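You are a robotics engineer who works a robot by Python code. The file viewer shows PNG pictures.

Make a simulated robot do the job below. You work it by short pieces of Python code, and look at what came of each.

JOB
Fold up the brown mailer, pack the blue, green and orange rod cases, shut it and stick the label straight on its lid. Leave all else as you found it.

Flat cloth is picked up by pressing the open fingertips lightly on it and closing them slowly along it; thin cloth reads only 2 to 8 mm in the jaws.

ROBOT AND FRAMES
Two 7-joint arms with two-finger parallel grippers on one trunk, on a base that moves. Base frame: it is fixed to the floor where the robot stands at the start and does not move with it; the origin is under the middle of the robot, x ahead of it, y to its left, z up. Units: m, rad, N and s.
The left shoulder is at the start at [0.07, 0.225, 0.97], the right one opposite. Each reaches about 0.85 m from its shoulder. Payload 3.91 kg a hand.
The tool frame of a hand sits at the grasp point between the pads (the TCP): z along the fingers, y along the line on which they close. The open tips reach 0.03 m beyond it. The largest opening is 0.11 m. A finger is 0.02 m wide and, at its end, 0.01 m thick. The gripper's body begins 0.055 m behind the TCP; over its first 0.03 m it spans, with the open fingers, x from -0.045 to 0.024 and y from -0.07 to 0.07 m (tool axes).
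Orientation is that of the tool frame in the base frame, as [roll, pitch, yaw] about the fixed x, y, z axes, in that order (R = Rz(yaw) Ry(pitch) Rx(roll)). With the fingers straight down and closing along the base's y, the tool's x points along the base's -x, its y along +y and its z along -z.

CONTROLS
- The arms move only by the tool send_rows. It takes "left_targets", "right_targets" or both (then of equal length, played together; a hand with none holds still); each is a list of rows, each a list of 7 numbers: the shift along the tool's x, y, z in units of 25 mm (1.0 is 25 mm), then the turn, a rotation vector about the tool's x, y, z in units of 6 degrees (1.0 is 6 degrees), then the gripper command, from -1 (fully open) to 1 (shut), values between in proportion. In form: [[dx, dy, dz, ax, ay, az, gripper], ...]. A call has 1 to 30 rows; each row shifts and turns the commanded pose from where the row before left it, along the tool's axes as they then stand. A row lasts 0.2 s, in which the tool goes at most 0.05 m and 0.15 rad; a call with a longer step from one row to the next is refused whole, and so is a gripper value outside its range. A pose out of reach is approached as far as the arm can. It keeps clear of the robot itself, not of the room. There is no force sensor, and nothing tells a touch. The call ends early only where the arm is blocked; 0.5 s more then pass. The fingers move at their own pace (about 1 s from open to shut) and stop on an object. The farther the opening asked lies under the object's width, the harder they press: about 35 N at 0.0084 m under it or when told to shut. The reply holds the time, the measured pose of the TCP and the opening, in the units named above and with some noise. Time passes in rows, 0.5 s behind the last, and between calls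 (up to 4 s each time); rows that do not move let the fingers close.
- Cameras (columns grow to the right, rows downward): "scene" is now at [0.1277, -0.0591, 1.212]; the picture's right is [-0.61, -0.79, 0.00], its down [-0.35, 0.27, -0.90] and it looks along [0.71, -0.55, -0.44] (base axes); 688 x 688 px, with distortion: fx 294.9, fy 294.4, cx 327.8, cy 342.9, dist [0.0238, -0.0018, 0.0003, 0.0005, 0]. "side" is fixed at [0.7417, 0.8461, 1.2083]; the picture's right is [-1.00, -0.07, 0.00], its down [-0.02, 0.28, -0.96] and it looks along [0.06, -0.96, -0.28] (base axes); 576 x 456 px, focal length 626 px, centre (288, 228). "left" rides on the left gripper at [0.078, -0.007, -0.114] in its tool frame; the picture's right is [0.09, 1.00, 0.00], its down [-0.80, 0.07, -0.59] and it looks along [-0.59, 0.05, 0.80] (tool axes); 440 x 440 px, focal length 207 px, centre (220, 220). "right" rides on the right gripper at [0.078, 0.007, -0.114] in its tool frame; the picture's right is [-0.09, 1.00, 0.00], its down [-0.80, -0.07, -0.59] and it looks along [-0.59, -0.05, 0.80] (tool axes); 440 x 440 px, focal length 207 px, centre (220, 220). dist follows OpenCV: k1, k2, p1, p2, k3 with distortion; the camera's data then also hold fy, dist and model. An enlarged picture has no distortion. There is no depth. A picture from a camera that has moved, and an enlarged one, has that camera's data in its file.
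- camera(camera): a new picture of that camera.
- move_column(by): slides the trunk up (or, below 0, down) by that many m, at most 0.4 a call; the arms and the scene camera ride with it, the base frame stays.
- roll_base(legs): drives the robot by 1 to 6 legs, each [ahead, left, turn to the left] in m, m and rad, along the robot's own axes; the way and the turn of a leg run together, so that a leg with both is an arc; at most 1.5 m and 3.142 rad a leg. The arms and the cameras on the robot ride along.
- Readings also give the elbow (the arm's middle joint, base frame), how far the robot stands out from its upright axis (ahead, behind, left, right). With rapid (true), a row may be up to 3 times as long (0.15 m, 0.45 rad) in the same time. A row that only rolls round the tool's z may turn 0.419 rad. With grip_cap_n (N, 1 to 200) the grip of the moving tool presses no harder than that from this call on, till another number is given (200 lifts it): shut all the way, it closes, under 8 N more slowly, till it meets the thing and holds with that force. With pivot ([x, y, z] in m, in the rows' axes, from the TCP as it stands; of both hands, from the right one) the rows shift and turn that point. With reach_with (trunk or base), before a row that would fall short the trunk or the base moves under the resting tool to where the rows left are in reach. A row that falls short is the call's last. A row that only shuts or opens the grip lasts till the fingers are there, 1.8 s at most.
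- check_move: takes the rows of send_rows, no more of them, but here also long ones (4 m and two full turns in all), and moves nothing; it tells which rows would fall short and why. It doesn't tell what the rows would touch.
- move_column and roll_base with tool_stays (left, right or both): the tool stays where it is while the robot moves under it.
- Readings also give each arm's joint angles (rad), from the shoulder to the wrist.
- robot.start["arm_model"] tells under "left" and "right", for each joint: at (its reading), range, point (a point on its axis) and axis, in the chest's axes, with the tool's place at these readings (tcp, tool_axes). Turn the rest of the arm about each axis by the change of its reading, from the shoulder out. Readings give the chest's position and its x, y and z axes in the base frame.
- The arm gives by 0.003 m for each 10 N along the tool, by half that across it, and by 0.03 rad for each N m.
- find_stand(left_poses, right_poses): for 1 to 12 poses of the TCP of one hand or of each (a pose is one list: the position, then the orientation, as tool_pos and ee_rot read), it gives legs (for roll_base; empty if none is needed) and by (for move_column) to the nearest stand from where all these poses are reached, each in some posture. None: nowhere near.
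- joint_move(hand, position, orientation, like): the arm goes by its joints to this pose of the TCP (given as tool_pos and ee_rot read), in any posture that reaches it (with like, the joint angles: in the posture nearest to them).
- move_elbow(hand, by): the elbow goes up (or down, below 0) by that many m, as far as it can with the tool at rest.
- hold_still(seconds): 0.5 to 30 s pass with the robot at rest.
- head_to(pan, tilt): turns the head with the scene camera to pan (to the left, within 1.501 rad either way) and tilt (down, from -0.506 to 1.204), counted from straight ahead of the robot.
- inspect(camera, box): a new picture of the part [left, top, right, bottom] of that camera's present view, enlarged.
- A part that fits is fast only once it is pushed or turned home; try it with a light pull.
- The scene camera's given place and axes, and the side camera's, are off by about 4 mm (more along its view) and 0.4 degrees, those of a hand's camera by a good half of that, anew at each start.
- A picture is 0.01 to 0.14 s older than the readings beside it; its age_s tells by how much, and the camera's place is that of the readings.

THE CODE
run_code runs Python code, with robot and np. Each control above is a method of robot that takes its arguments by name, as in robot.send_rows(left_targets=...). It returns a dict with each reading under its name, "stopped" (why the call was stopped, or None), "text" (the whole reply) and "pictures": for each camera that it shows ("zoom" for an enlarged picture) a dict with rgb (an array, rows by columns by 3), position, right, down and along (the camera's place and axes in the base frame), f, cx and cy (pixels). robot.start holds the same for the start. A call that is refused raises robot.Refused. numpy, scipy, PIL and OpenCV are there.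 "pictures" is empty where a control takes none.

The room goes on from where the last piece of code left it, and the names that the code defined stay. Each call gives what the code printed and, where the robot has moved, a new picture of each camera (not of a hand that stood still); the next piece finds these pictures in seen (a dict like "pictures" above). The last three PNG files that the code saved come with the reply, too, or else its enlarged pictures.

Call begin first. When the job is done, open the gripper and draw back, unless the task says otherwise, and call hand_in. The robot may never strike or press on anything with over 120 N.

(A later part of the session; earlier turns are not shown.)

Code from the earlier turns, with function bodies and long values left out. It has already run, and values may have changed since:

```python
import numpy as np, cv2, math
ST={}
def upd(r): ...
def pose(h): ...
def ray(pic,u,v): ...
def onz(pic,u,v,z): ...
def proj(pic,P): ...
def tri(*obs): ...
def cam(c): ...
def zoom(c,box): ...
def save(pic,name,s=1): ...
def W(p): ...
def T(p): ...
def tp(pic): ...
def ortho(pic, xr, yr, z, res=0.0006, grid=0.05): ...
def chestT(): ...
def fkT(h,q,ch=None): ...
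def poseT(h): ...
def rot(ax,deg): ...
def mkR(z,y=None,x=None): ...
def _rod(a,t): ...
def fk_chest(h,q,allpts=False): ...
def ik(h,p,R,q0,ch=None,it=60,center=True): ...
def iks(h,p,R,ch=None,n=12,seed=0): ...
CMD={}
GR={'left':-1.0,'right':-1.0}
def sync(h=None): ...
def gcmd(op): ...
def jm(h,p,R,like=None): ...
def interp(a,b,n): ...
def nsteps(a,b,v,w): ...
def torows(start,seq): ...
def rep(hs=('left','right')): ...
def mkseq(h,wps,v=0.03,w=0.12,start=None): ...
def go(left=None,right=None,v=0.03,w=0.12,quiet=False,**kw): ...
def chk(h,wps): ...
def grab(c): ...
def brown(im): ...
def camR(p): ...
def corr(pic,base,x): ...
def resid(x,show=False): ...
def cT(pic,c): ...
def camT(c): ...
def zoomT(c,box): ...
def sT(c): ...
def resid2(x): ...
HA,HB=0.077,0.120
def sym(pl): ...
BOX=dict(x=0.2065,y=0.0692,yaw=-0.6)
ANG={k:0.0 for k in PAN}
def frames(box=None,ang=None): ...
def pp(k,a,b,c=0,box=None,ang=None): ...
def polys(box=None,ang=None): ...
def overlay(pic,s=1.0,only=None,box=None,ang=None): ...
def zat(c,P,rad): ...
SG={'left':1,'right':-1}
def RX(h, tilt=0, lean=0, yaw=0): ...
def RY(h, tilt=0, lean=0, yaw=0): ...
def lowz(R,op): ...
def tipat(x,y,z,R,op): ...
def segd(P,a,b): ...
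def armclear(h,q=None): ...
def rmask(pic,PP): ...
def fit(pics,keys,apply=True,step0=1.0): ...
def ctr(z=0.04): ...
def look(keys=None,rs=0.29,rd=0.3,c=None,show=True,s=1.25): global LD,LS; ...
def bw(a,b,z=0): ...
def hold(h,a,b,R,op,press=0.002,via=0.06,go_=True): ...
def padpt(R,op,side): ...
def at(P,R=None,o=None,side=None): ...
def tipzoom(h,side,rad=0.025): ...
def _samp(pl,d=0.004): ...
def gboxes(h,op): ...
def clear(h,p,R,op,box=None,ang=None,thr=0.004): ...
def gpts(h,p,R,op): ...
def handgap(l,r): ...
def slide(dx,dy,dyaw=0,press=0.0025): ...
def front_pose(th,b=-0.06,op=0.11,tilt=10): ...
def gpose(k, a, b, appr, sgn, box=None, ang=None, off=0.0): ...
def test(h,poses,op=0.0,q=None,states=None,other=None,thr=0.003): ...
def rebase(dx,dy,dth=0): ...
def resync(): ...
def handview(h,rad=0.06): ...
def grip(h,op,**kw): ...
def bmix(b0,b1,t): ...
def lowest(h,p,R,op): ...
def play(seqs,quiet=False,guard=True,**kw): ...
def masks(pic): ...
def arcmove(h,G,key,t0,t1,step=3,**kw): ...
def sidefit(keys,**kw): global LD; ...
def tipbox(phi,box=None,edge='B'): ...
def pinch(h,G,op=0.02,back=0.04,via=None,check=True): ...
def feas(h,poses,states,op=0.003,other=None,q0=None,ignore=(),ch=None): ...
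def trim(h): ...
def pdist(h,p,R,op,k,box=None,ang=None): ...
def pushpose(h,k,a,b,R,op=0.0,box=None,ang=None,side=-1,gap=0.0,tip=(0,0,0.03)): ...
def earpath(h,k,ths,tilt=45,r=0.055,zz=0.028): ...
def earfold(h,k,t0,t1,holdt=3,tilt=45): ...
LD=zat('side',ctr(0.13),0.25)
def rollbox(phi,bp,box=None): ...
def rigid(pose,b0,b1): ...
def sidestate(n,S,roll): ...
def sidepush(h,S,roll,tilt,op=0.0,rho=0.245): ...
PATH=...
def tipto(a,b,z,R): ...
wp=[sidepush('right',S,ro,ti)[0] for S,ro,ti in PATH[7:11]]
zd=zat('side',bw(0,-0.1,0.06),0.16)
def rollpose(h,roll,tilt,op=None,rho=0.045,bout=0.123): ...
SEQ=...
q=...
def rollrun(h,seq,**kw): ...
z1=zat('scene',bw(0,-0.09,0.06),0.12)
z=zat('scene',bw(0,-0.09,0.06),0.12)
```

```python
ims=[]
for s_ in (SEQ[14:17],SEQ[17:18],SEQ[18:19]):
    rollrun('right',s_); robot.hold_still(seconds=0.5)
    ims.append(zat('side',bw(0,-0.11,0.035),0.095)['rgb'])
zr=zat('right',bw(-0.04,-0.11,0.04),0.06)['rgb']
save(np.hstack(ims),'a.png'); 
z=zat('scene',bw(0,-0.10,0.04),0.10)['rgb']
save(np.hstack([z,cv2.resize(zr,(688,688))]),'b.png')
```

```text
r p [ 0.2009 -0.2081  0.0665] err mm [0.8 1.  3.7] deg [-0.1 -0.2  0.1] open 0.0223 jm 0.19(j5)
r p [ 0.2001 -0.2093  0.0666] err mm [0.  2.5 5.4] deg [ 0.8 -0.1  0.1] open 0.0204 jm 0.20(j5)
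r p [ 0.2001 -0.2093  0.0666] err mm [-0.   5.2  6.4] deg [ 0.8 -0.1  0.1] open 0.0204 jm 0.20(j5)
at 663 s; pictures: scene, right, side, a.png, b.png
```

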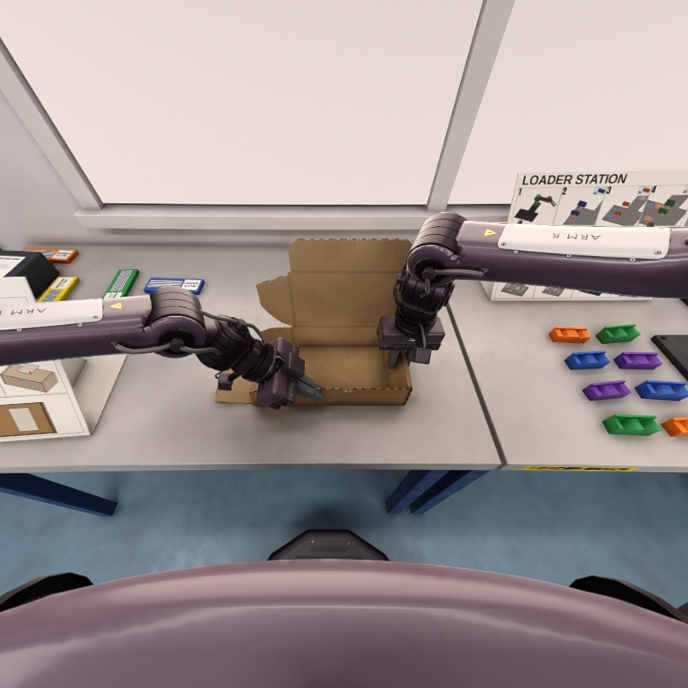

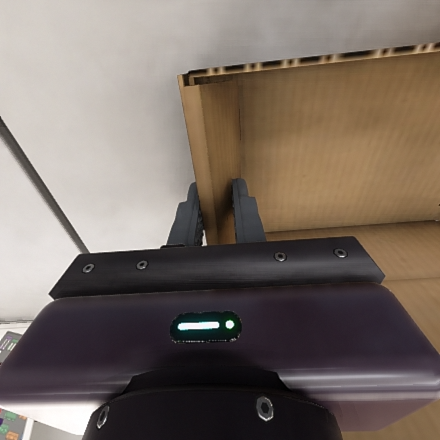

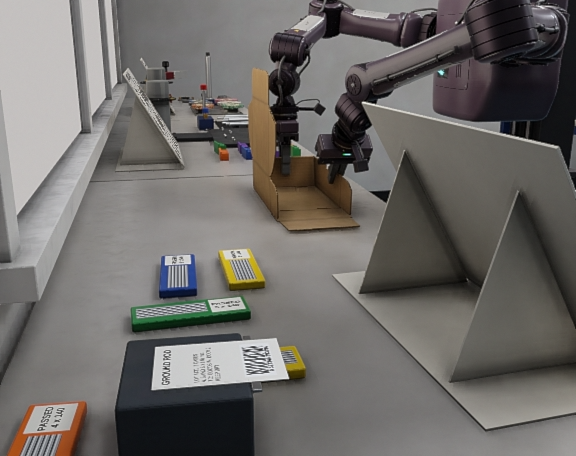

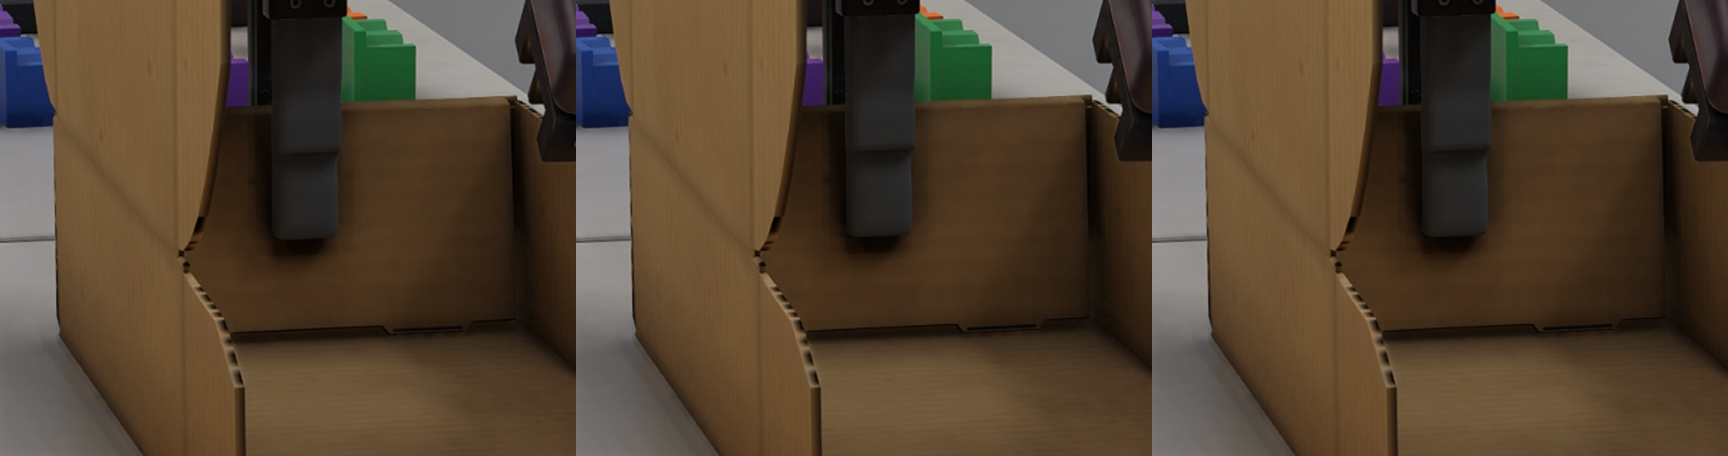

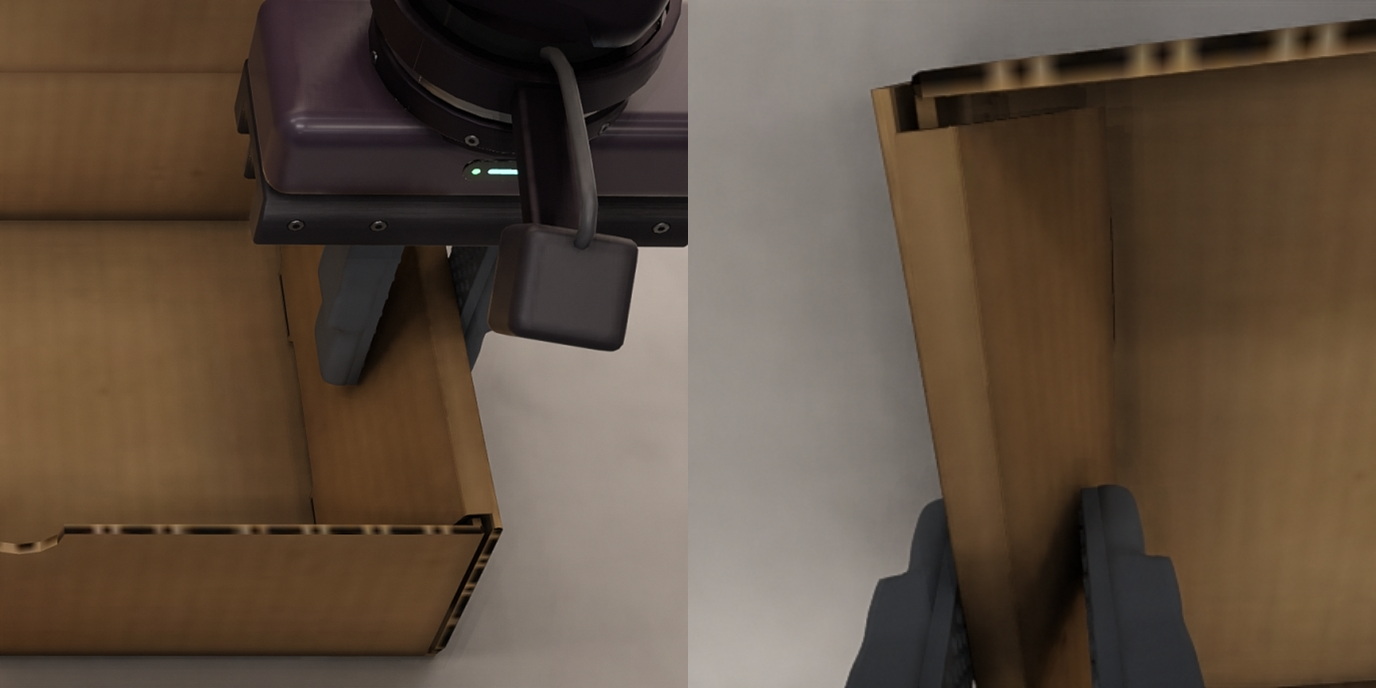

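```python
go(right=(CMD['right'][0]+[0,0.001,0.005],),v=0.002)
a1=zat('side',bw(0,-0.11,0.035),0.095)['rgb']
go(right=(CMD['right'][0]+[0,0,0.002],),v=0.001); robot.hold_still(seconds=1); rep()
a2=zat('side',bw(0,-0.11,0.035),0.095)['rgb']
zr=zat('right',bw(-0.04,-0.11,0.04),0.06)['rgb']
save(np.hstack([a1,a2,cv2.resize(zr,(456,456))]),'a.png')
```

```text
r p [ 0.1998 -0.2109  0.0667] err mm [-0.4  2.6  1.5] deg [ 1.  -0.1 -0. ] open 0.0203 jm 0.20(j5)
r p [ 0.1989 -0.212   0.0685] err mm [-1.2  1.5  1.3] deg [ 0.6  0.  -0.2] open 0.0198 jm 0.20(j5)
l p [ 0.1241 -0.0259  0.0721] err mm [ 2.3 -0.2  1.5] deg [-0.3 -0.  -0.3] open 0.0025 jm 0.44(j4)
r p [ 0.1989 -0.212   0.0685] err mm [-1.2  1.5  1.3] deg [ 0.6  0.  -0.2] open 0.0198 jm 0.20(j5)
at 665 s; pictures: scene, side, a.png
```

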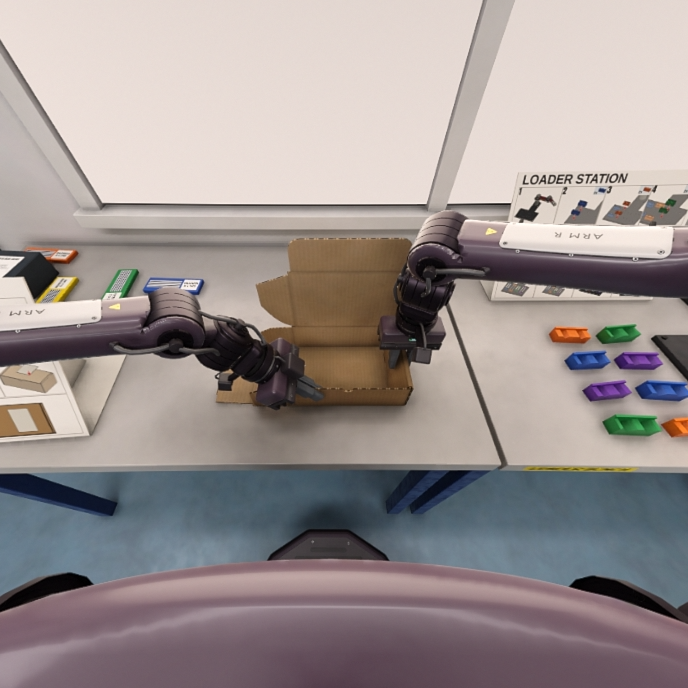

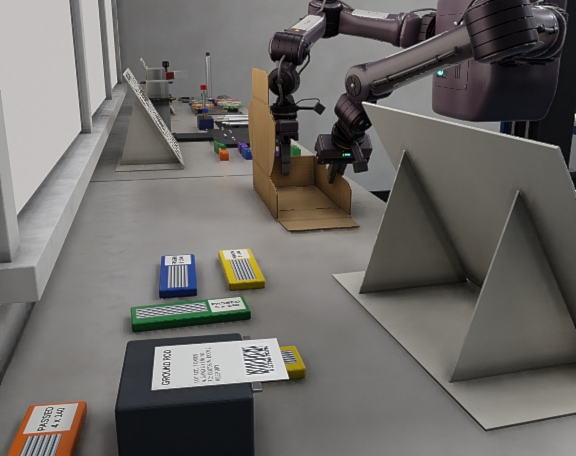

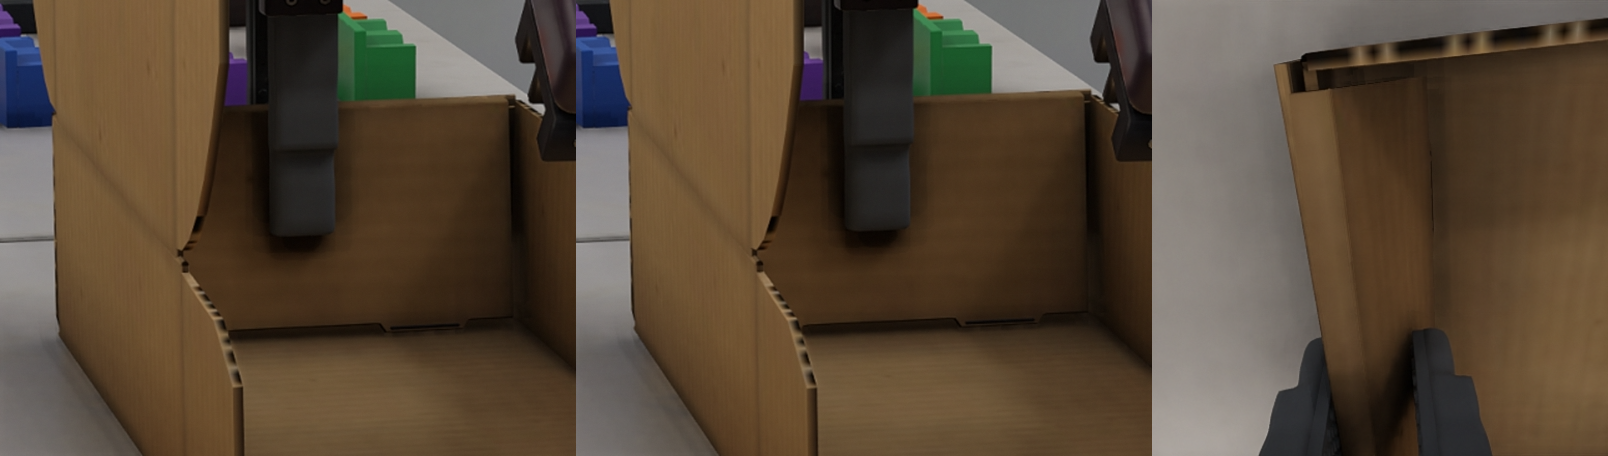

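```python
OFF={'right':np.array([0,0.0018,0.0015])}
def wallpose(h,op,ztip,tilt,bout=0.1222,a=0.0):
    s=SG[h]; R=rot('z',BOX['yaw'])@RY(h,tilt); outer=s*np.sign((rot('z',-BOX['yaw'])@R)[1,1])
    zc=0.076 if tilt<0 else ztip   # height at which the outer pad touches
    c=np.array([0,outer*op/2,0.03-(zc-ztip)])
    return bw(a,s*bout,zc)-R@c-OFF.get(h,0),R
def step(h,pose,op,n=3,**kw):
    return play({h:[(a,b,gcmd(op)) for a,b in interp(CMD[h],pose,n)]},**kw)
step('right',wallpose('right',0.030,0.038,0),0.030,grip_cap_n=35)
step('right',wallpose('right',0.031,0.012,-3),0.030,n=8)
ims=[zat('side',bw(0,-0.11,0.035),0.095)['rgb']]
for op,ti in((0.026,-3),(0.022,-2.5),(0.018,-1.5),(0.014,-0.5)):
    step('right',wallpose('right',op,0.012,ti),op)
ims.append(zat('side',bw(0,-0.11,0.035),0.095)['rgb'])
zr=zat('right',bw(-0.04,-0.11,0.04),0.06)['rgb']
save(np.hstack(ims+[cv2.resize(zr,(456,456))]),'a.png')
```

```text
r p [ 0.1997 -0.2058  0.0681] err mm [-0.4  0.4  1.6] deg [ 0.   0.  -0.1] open 0.0304 jm 0.19(j5)
r p [ 0.1996 -0.2064  0.0441] err mm [-0.5  1.2  4.4] deg [0.7 0.3 0.1] open 0.0309 jm 0.19(j5)
r p [ 0.2009 -0.208   0.0441] err mm [0.8 2.1 4.2] deg [ 0.9  0.2 -0. ] open 0.0281 jm 0.20(j5)
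r p [ 0.2003 -0.2084  0.0447] err mm [0.2 3.3 4.6] deg [ 1.3  0.2 -0.1] open 0.0244 jm 0.20(j5)
r p [ 0.2007 -0.2098  0.0457] err mm [0.6 3.3 5.4] deg [ 1.2  0.2 -0.1] open 0.0205 jm 0.21(j5)
r p [ 0.201  -0.2122  0.0452] err mm [0.8 2.4 4.8] deg [ 1.   0.2 -0.2] open 0.0171 jm 0.22(j5)
at 672 s; pictures: scene, right, side, a.png
```

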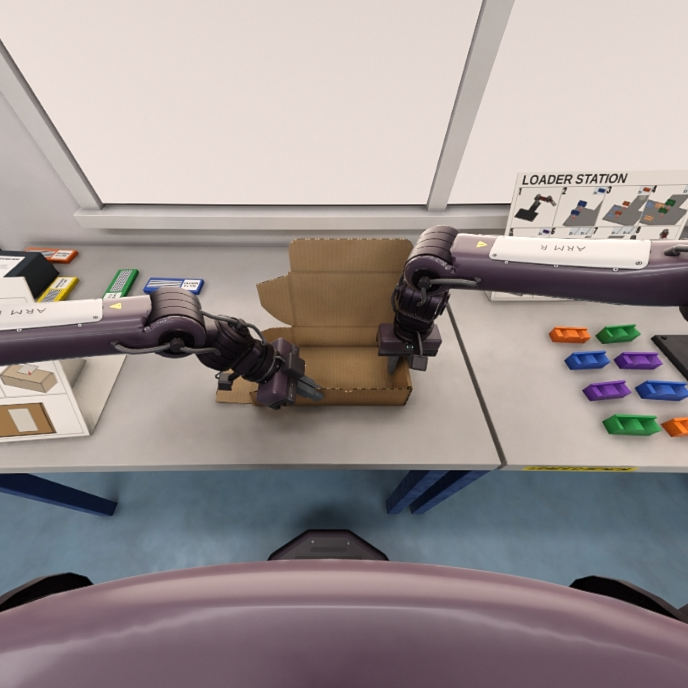

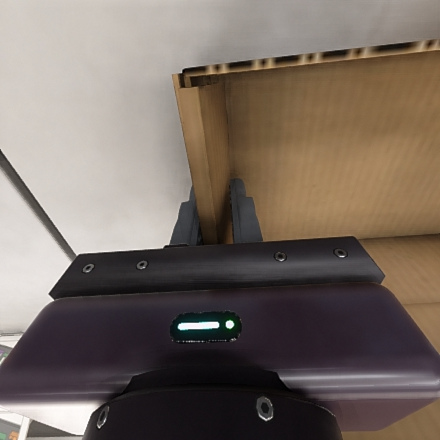

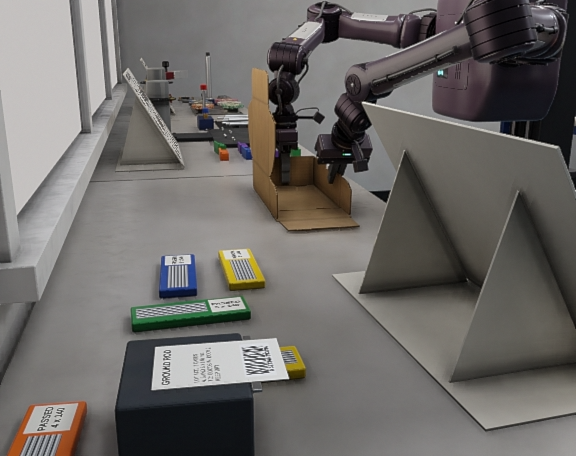

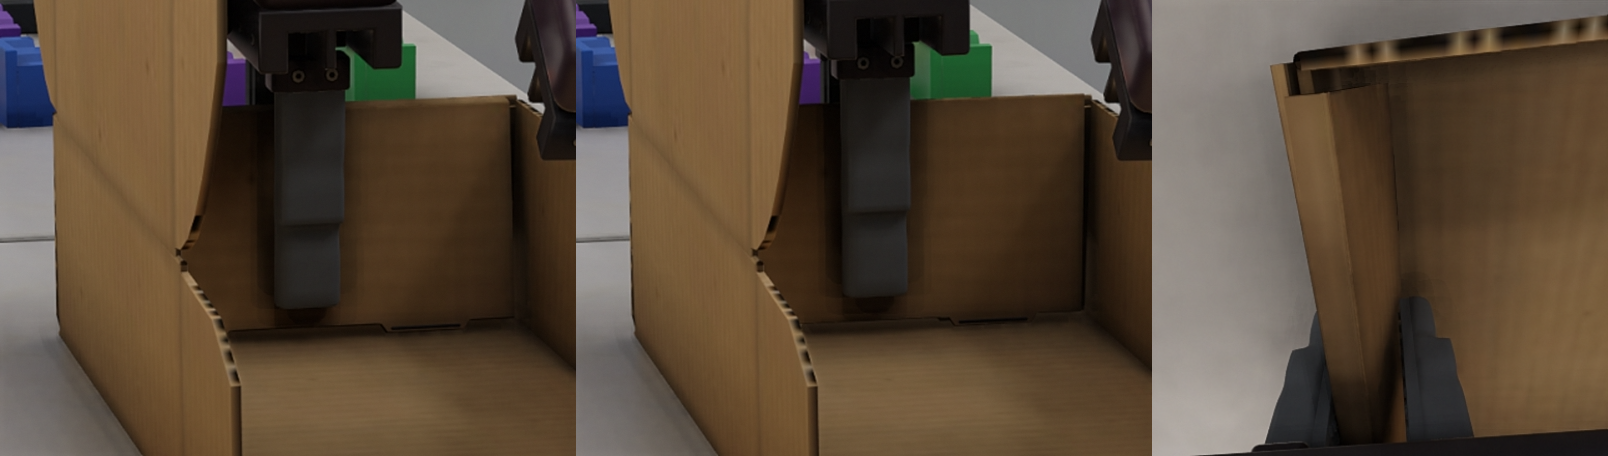

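```python
ims=[]
step('right',wallpose('right',0.014,0.0145,-0.5),0.010)
step('right',wallpose('right',0.010,0.0145,0),0.006); robot.hold_still(seconds=1); 
ims.append(zat('side',bw(-0.02,-0.11,0.035),0.075)['rgb'])
zr=zat('right',bw(-0.04,-0.11,0.04),0.05)['rgb']
z=zat('scene',bw(0,-0.10,0.04),0.08)['rgb']
save(np.hstack(ims+[cv2.resize(zr,(456,456)),cv2.resize(z,(456,456))]),'a.png'); upd(robot.hold_still(seconds=0.5)); rep()
```

```text
r p [ 0.199  -0.2152  0.0459] err mm [-1.1 -0.7  3. ] deg [ 0.5  0.1 -0.3] open 0.013 jm 0.23(j5)
r p [ 0.1999 -0.2145  0.0456] err mm [-0.3  1.7  2.6] deg [-0.2  0.2 -0.1] open 0.0093 jm 0.23(j5)
l p [ 0.1227 -0.0273  0.073 ] err mm [ 0.9 -1.6  2.4] deg [ 0.1 -0.  -0.1] open 0.0025 jm 0.43(j4)
r p [ 0.1999 -0.2144  0.0456] err mm [-0.2  1.8  2.6] deg [-0.1  0.2  0. ] open 0.0093 jm 0.23(j5)
at 676 s; pictures: scene, right, side, a.png
```

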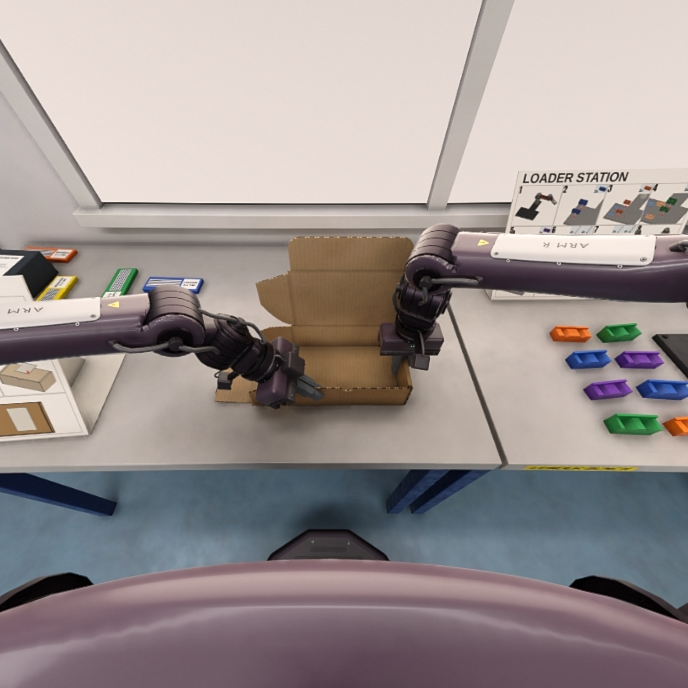

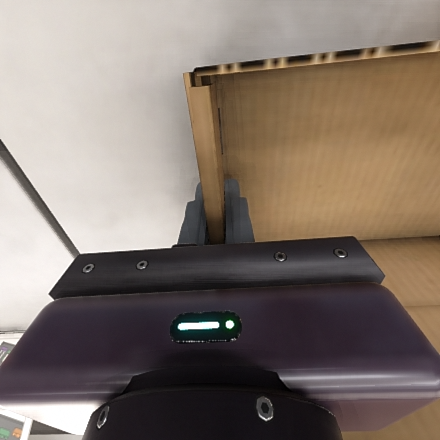

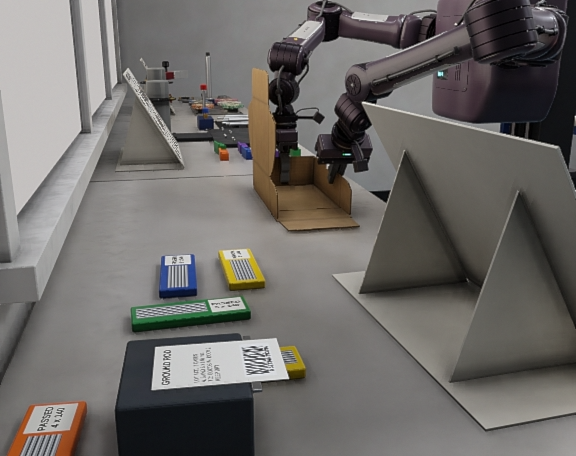

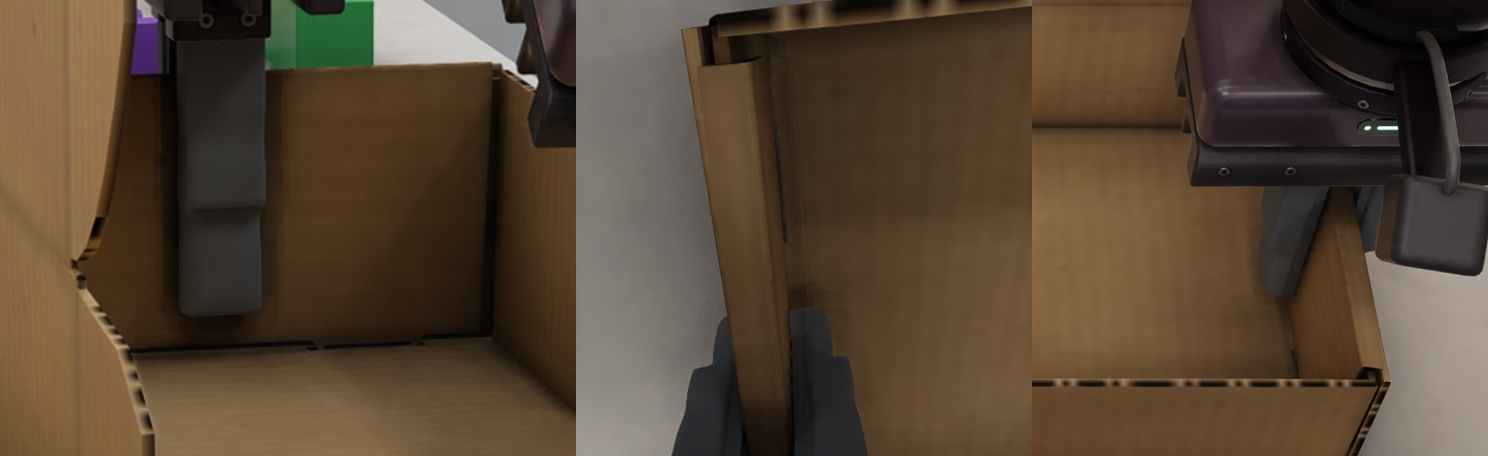

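```python
robot.hold_still(seconds=10)
ims=[]
step('right',CMD['right'],0.0105); ims.append(zat('side',bw(-0.03,-0.11,0.02),0.055)['rgb'])
step('right',CMD['right'],0.0145); ims.append(zat('side',bw(-0.03,-0.11,0.02),0.055)['rgb'])
step('right',CMD['right'],0.03); robot.hold_still(seconds=1); ims.append(zat('side',bw(-0.03,-0.11,0.02),0.055)['rgb'])
save(np.hstack(ims),'a.png')
```

```text
r p [ 0.2011 -0.2142  0.0434] err mm [1.  2.1 0.4] deg [-0.2  0.3 -0.1] open 0.0103 jm 0.23(j5)
r p [ 0.2004 -0.2153  0.0444] err mm [0.2 0.9 1.4] deg [-0.   0.1 -0.2] open 0.0142 jm 0.23(j5)
r p [ 0.2003 -0.2169  0.0442] err mm [ 0.2 -0.6  1.2] deg [-0.   0.2 -0.2] open 0.0305 jm 0.23(j5)
at 690 s; pictures: scene, right, side, a.png
```

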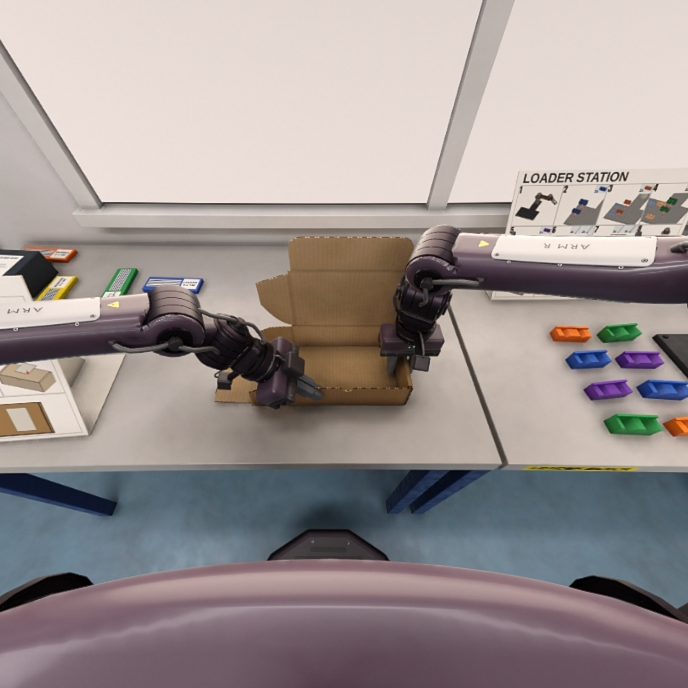

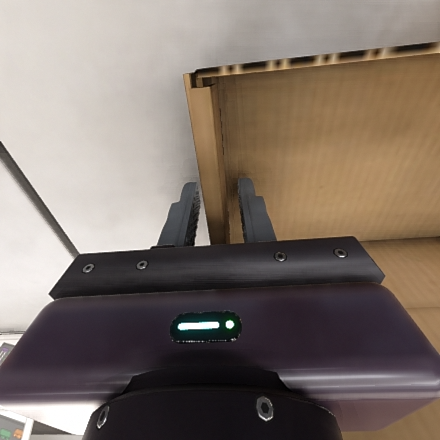

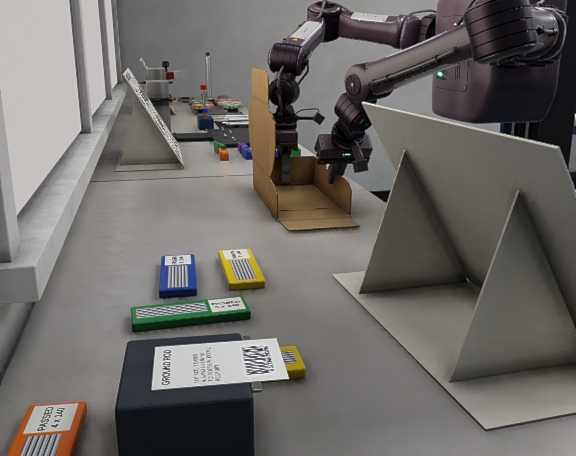

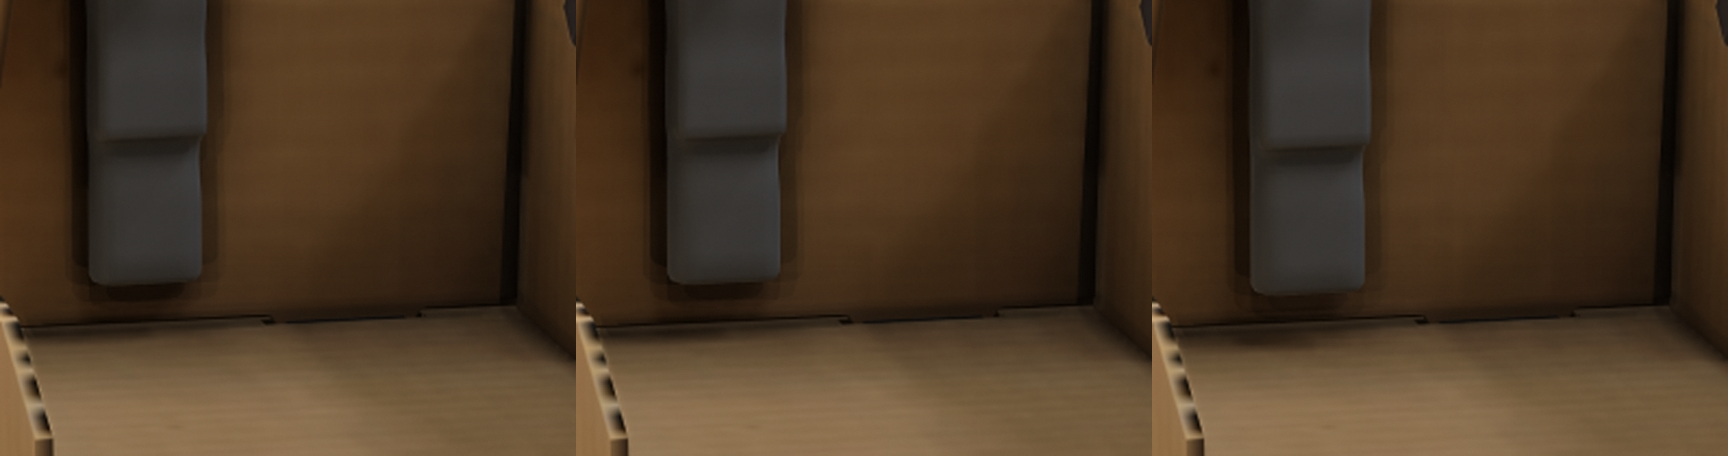

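```python
ANG.update(SR=90,TR=90,IR=90,eBR=90,eFR=90); OFF={}
go(right=(CMD['right'][0]+[0,0,0.085],),v=0.015,quiet=True); grip('right',0.0,quiet=True); trim('right')
R=CMD['right'][1]
go(right=(tipto(0,-0.116,0.083,R),),v=0.01,quiet=True)
for z in(0.078,0.076,0.074):
    go(right=(tipto(0,-0.116,z,R),),v=0.002)
a1=zat('side',bw(-0.03,-0.11,0.035),0.075)['rgb']
go(right=[(tipto(0,-0.116,0.10,R),),(tipto(-0.03,-0.2,0.16,R),RY('right',30))],quiet=True)
a2=zat('side',bw(-0.0,-0.11,0.035),0.095)['rgb']; z=zat('scene',bw(0,-0.08,0.04),0.11)['rgb']
save(np.hstack([a1,a2,cv2.resize(z,(456,456))]),'a.png')
GF=('F',-0.125,-0.045,40,-1)
print(feas('right',[gpose(*GF)],[(BOX,ANG)],ignore=['tip:F','fing:F'],other=(*CMD['left'],0.003)))
```

```text
r p [ 0.2005 -0.2115  0.106 ] err mm [ 0.4  1.7 -2. ] deg [-0.   0.1 -0.1] open 0.0001 jm 0.19(j5)
r p [ 0.2005 -0.2112  0.1057] err mm [ 0.4  2.1 -0.3] deg [-0.   0.1 -0.1] open 0.0001 jm 0.19(j5)
r p [ 0.1997 -0.2118  0.1069] err mm [-0.4  1.5  2.9] deg [-0.   0.1 -0.1] open 0.0001 jm 0.19(j5)
('m0.47 e0.000', array([ 1.1,  1.1, -1.3,  2. , -1. ,  0.2,  0.9]), {}, 0.0822, None)
at 698 s; pictures: scene, right, side, a.png
```

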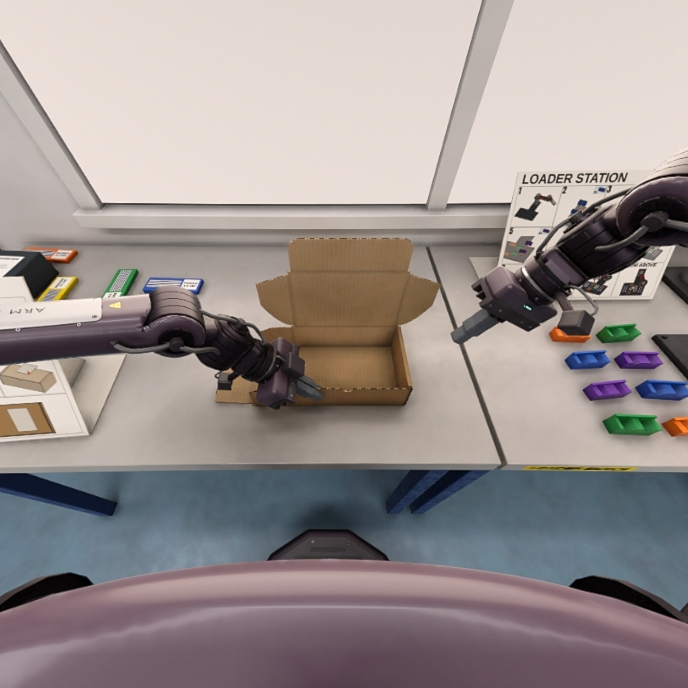

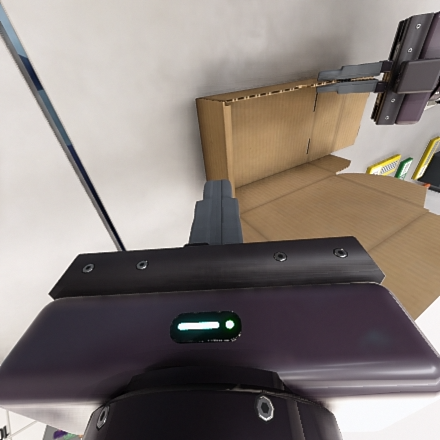

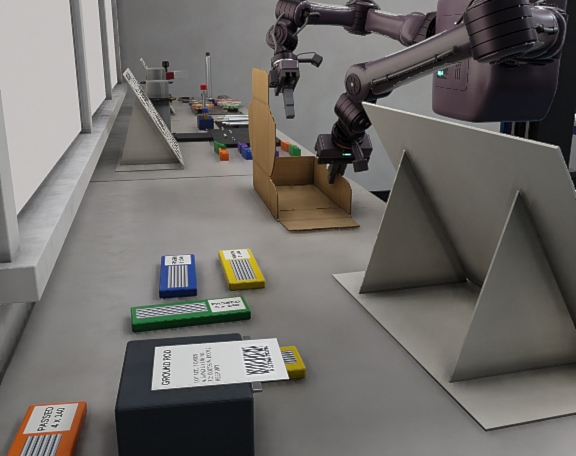

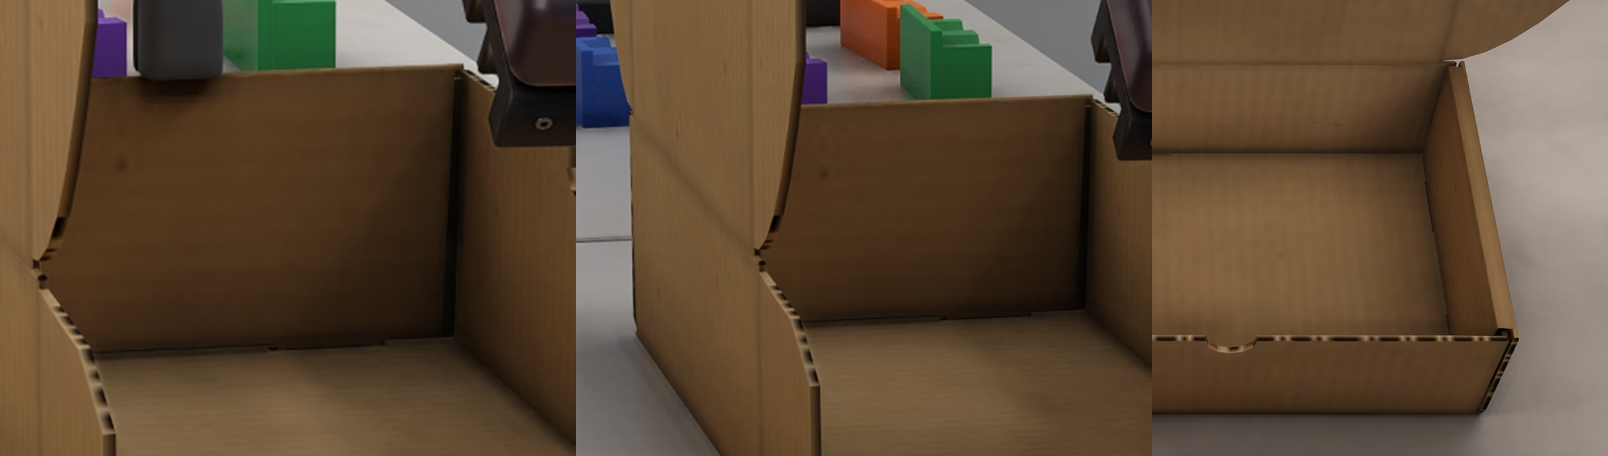

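```python
go(right=([0.10,-0.45,0.2],RX('right',40)),quiet=True)
d=np.array([0.0,-0.135,0.001]); go(left=(CMD['left'][0]+d,),v=0.008); BOX['y']+=d[1]
grip('left',0.03,quiet=True); p,R=CMD['left']; go(left=[(p-0.05*R[:,2],),([0.1,0.1,0.2],)],quiet=True)
go(right=([0.10,-0.33,0.2],),quiet=True)
rebase(-0.025,-0.125)
look(['x','y','yaw'],show=False,c=ctr(0.1)); fit([LD],['B','lid','F'],step0=0.5)
save(np.hstack([overlay(LS)[150:606],overlay(LD)]),'a.png')
```

```text
l p [ 0.1227 -0.1626  0.0721] err mm [ 1.  -1.9  0.5] deg [ 0.2  0.  -0.2] open 0.0025 jm 0.63(j4)
chest [-0.307  -0.1887  0.3619]
fit {'x': 0.1998, 'y': -0.233, 'yaw': 0.5} cost 3418
fit {'B': 90.0, 'lid': 0.0, 'F': 89.0} cost 1084
at 717 s; pictures: scene, right, left, side, a.png
```

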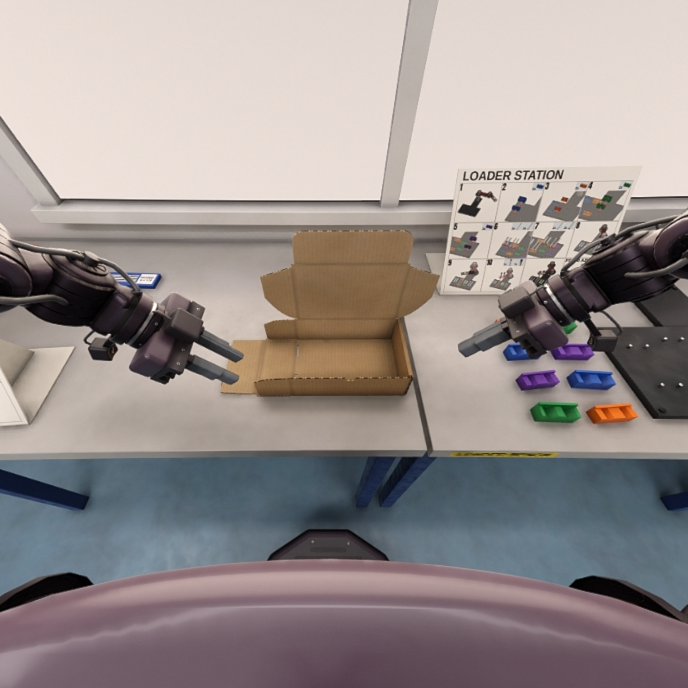

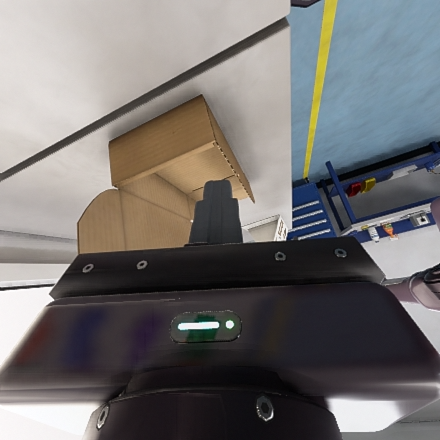

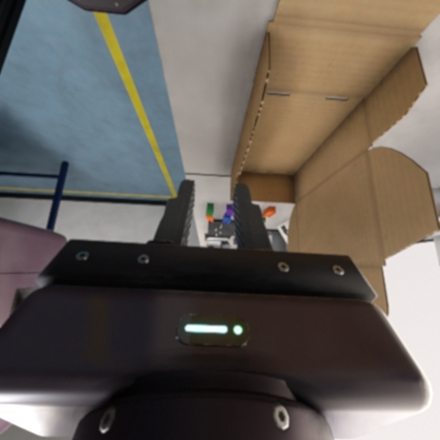

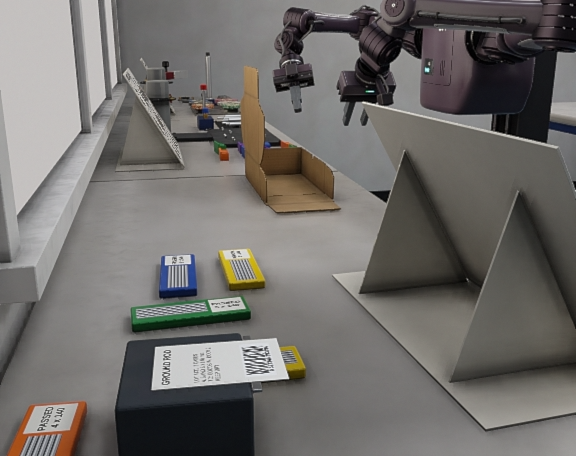

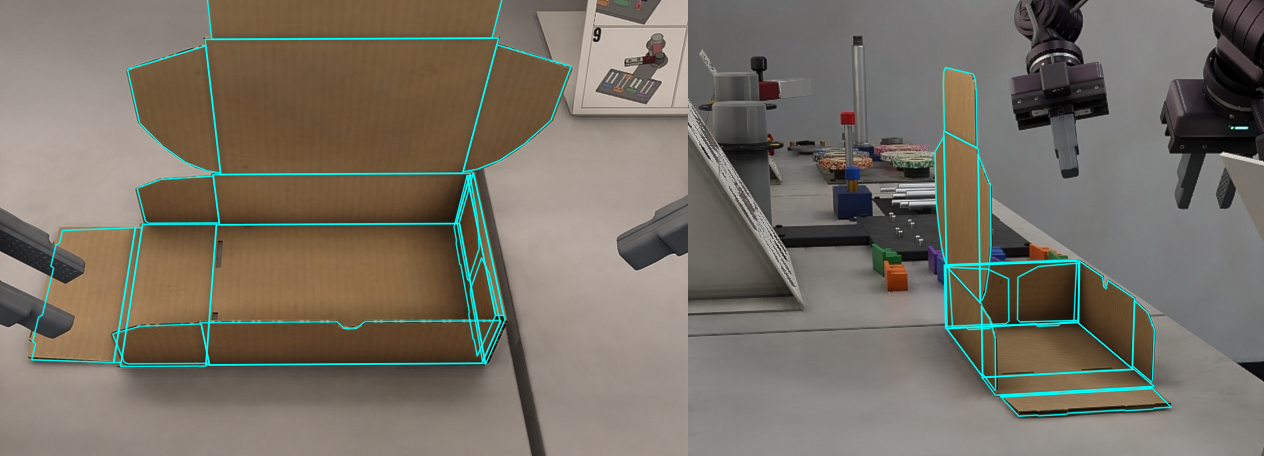

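```python
GF=('F',-0.125,-0.03,40,-1)
pinch('right',GF,via=[([0.11,-0.36,0.16],None,0.02)]); grip('right',0.0,grip_cap_n=45,quiet=True)
q=ik('left',np.array([0.2,0.02,0.17]),RY('left',45),[1.4,0.8,-1.7,1.1,-1.1,0.8,2.0])[0]
jm('left',[0.14,0.02,0.18],RY('left',45),q); grip('left',0.0); print(armclear('left'))
LD=zat('side',bw(0,0.2,0.02),0.12); fit([LD],['SL','TL'],step0=0.25)
z=zat('side',bw(0.075,0.17,0.01),0.06)
save(np.hstack([overlay(LD),z['rgb']]),'a.png',1.3)
for k in('eBL','eFL'):
    ps,sts=earpath('left',k,[0,30,60,90,125]); print(k,feas('left',ps,sts,op=0,ignore=['tip:'+k,'fing:'+k],other=(*CMD['right'],0.003),q0=np.array(ST['left_joint angles'])))
```

```text
r p [ 0.1221 -0.2833  0.0707] err mm [ 0.1 -0.3 -1.4] deg [-0.1  0.1 -0.1] open 0.0032 jm 0.47(j3)
l p [0.1403 0.0203 0.1788] err mm [ 0.3  0.3 -1.2] deg [-0.2 -0.2  0.1] open 0.0 jm 0.34(j5)
0.2138299367844989
fit {'SL': 0.0, 'TL': -1.2} cost 1820
eBL ('m0.41 e0.000', array([ 1.3,  0.7, -1.5,  1.1, -1.1,  0.6,  2.1]), {}, 0.1388, np.float64(0.189))
eFL ('m0.45 e0.000', array([ 1.1,  1.2, -1.4,  1.9, -0.9,  0.3,  2.3]), {}, 0.1157, np.float64(0.198))
at 726 s; pictures: scene, right, left, side, a.png
```

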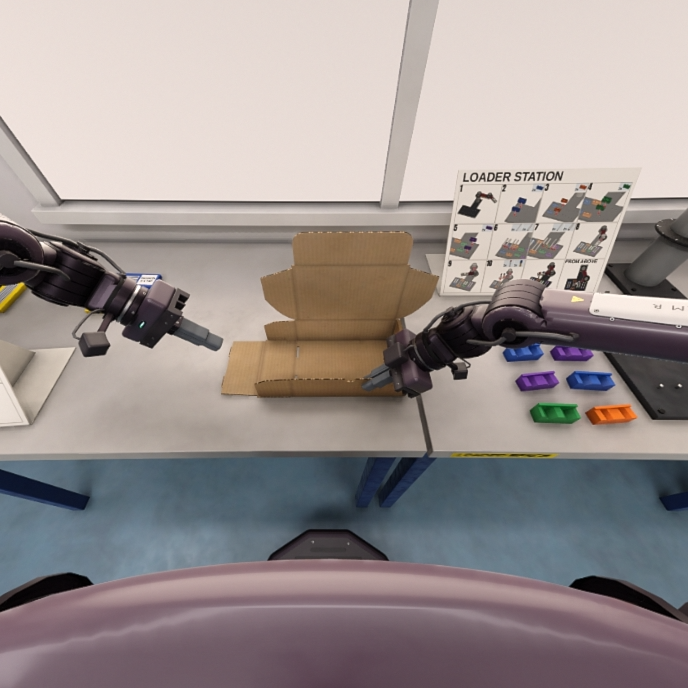

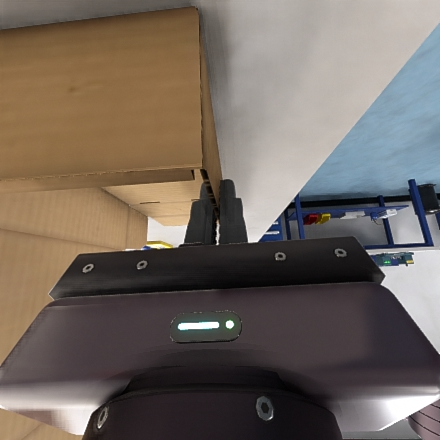

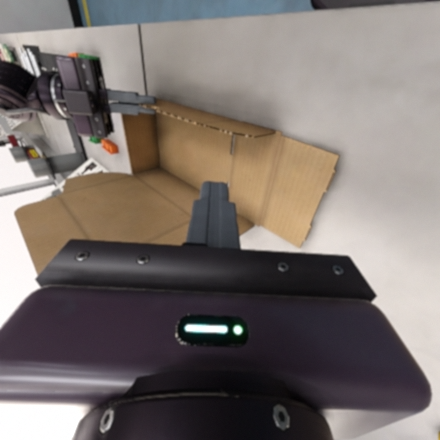

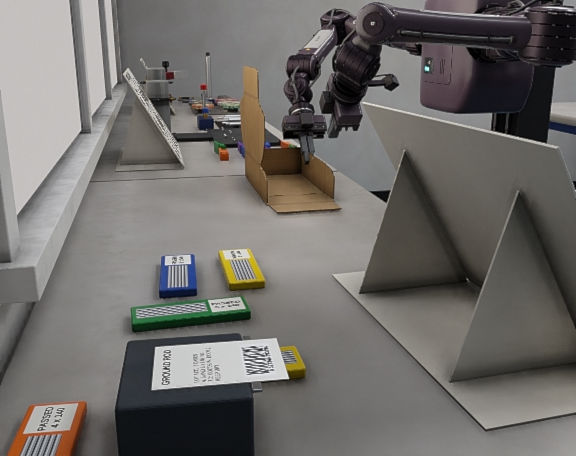

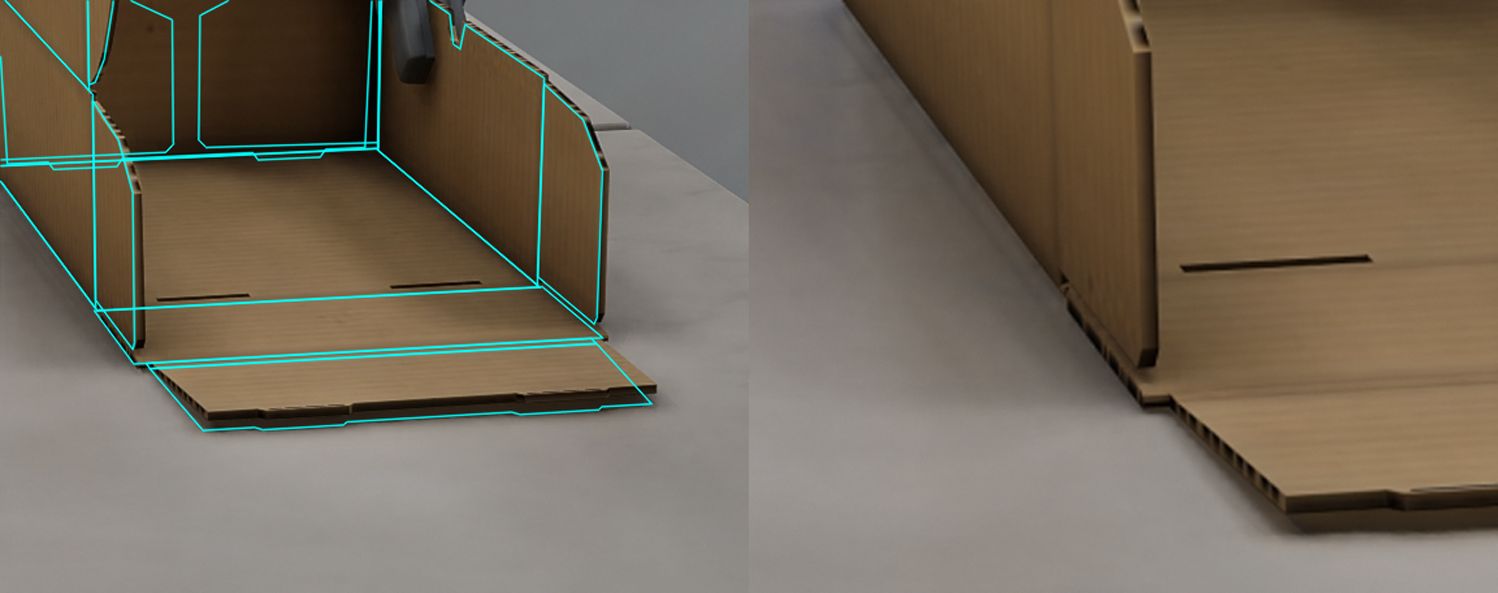

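```python
ANG.update(SL=0,TL=2); BOX['x']-=0.0007
earfold('left','eBL',0,125)
go(left=([0.10,0.02,0.12],),quiet=True)
earfold('left','eFL',0,125)
go(left=([0.2,0.03,0.16],),quiet=True)
zr=zat('left',bw(0,0.12,0.03),0.11)
z=zat('scene',bw(0,0.09,0.04),0.12); save(np.hstack([overlay(z),overlay(zr,688/440)]),'a.png')
```

```text
l p [ 0.2238 -0.1163  0.0469] err mm [ 0.4  0.3 -0.4] deg [ 0.2  0.1 -0.1] open 0.0 jm 0.57(j5)
l p [ 0.1705 -0.1178  0.0495] err mm [-1.3  0.   1.3] deg [ 0.2  0.2 -0. ] open 0.0 jm 0.59(j7)
at 764 s; pictures: scene, left, side, a.png
```

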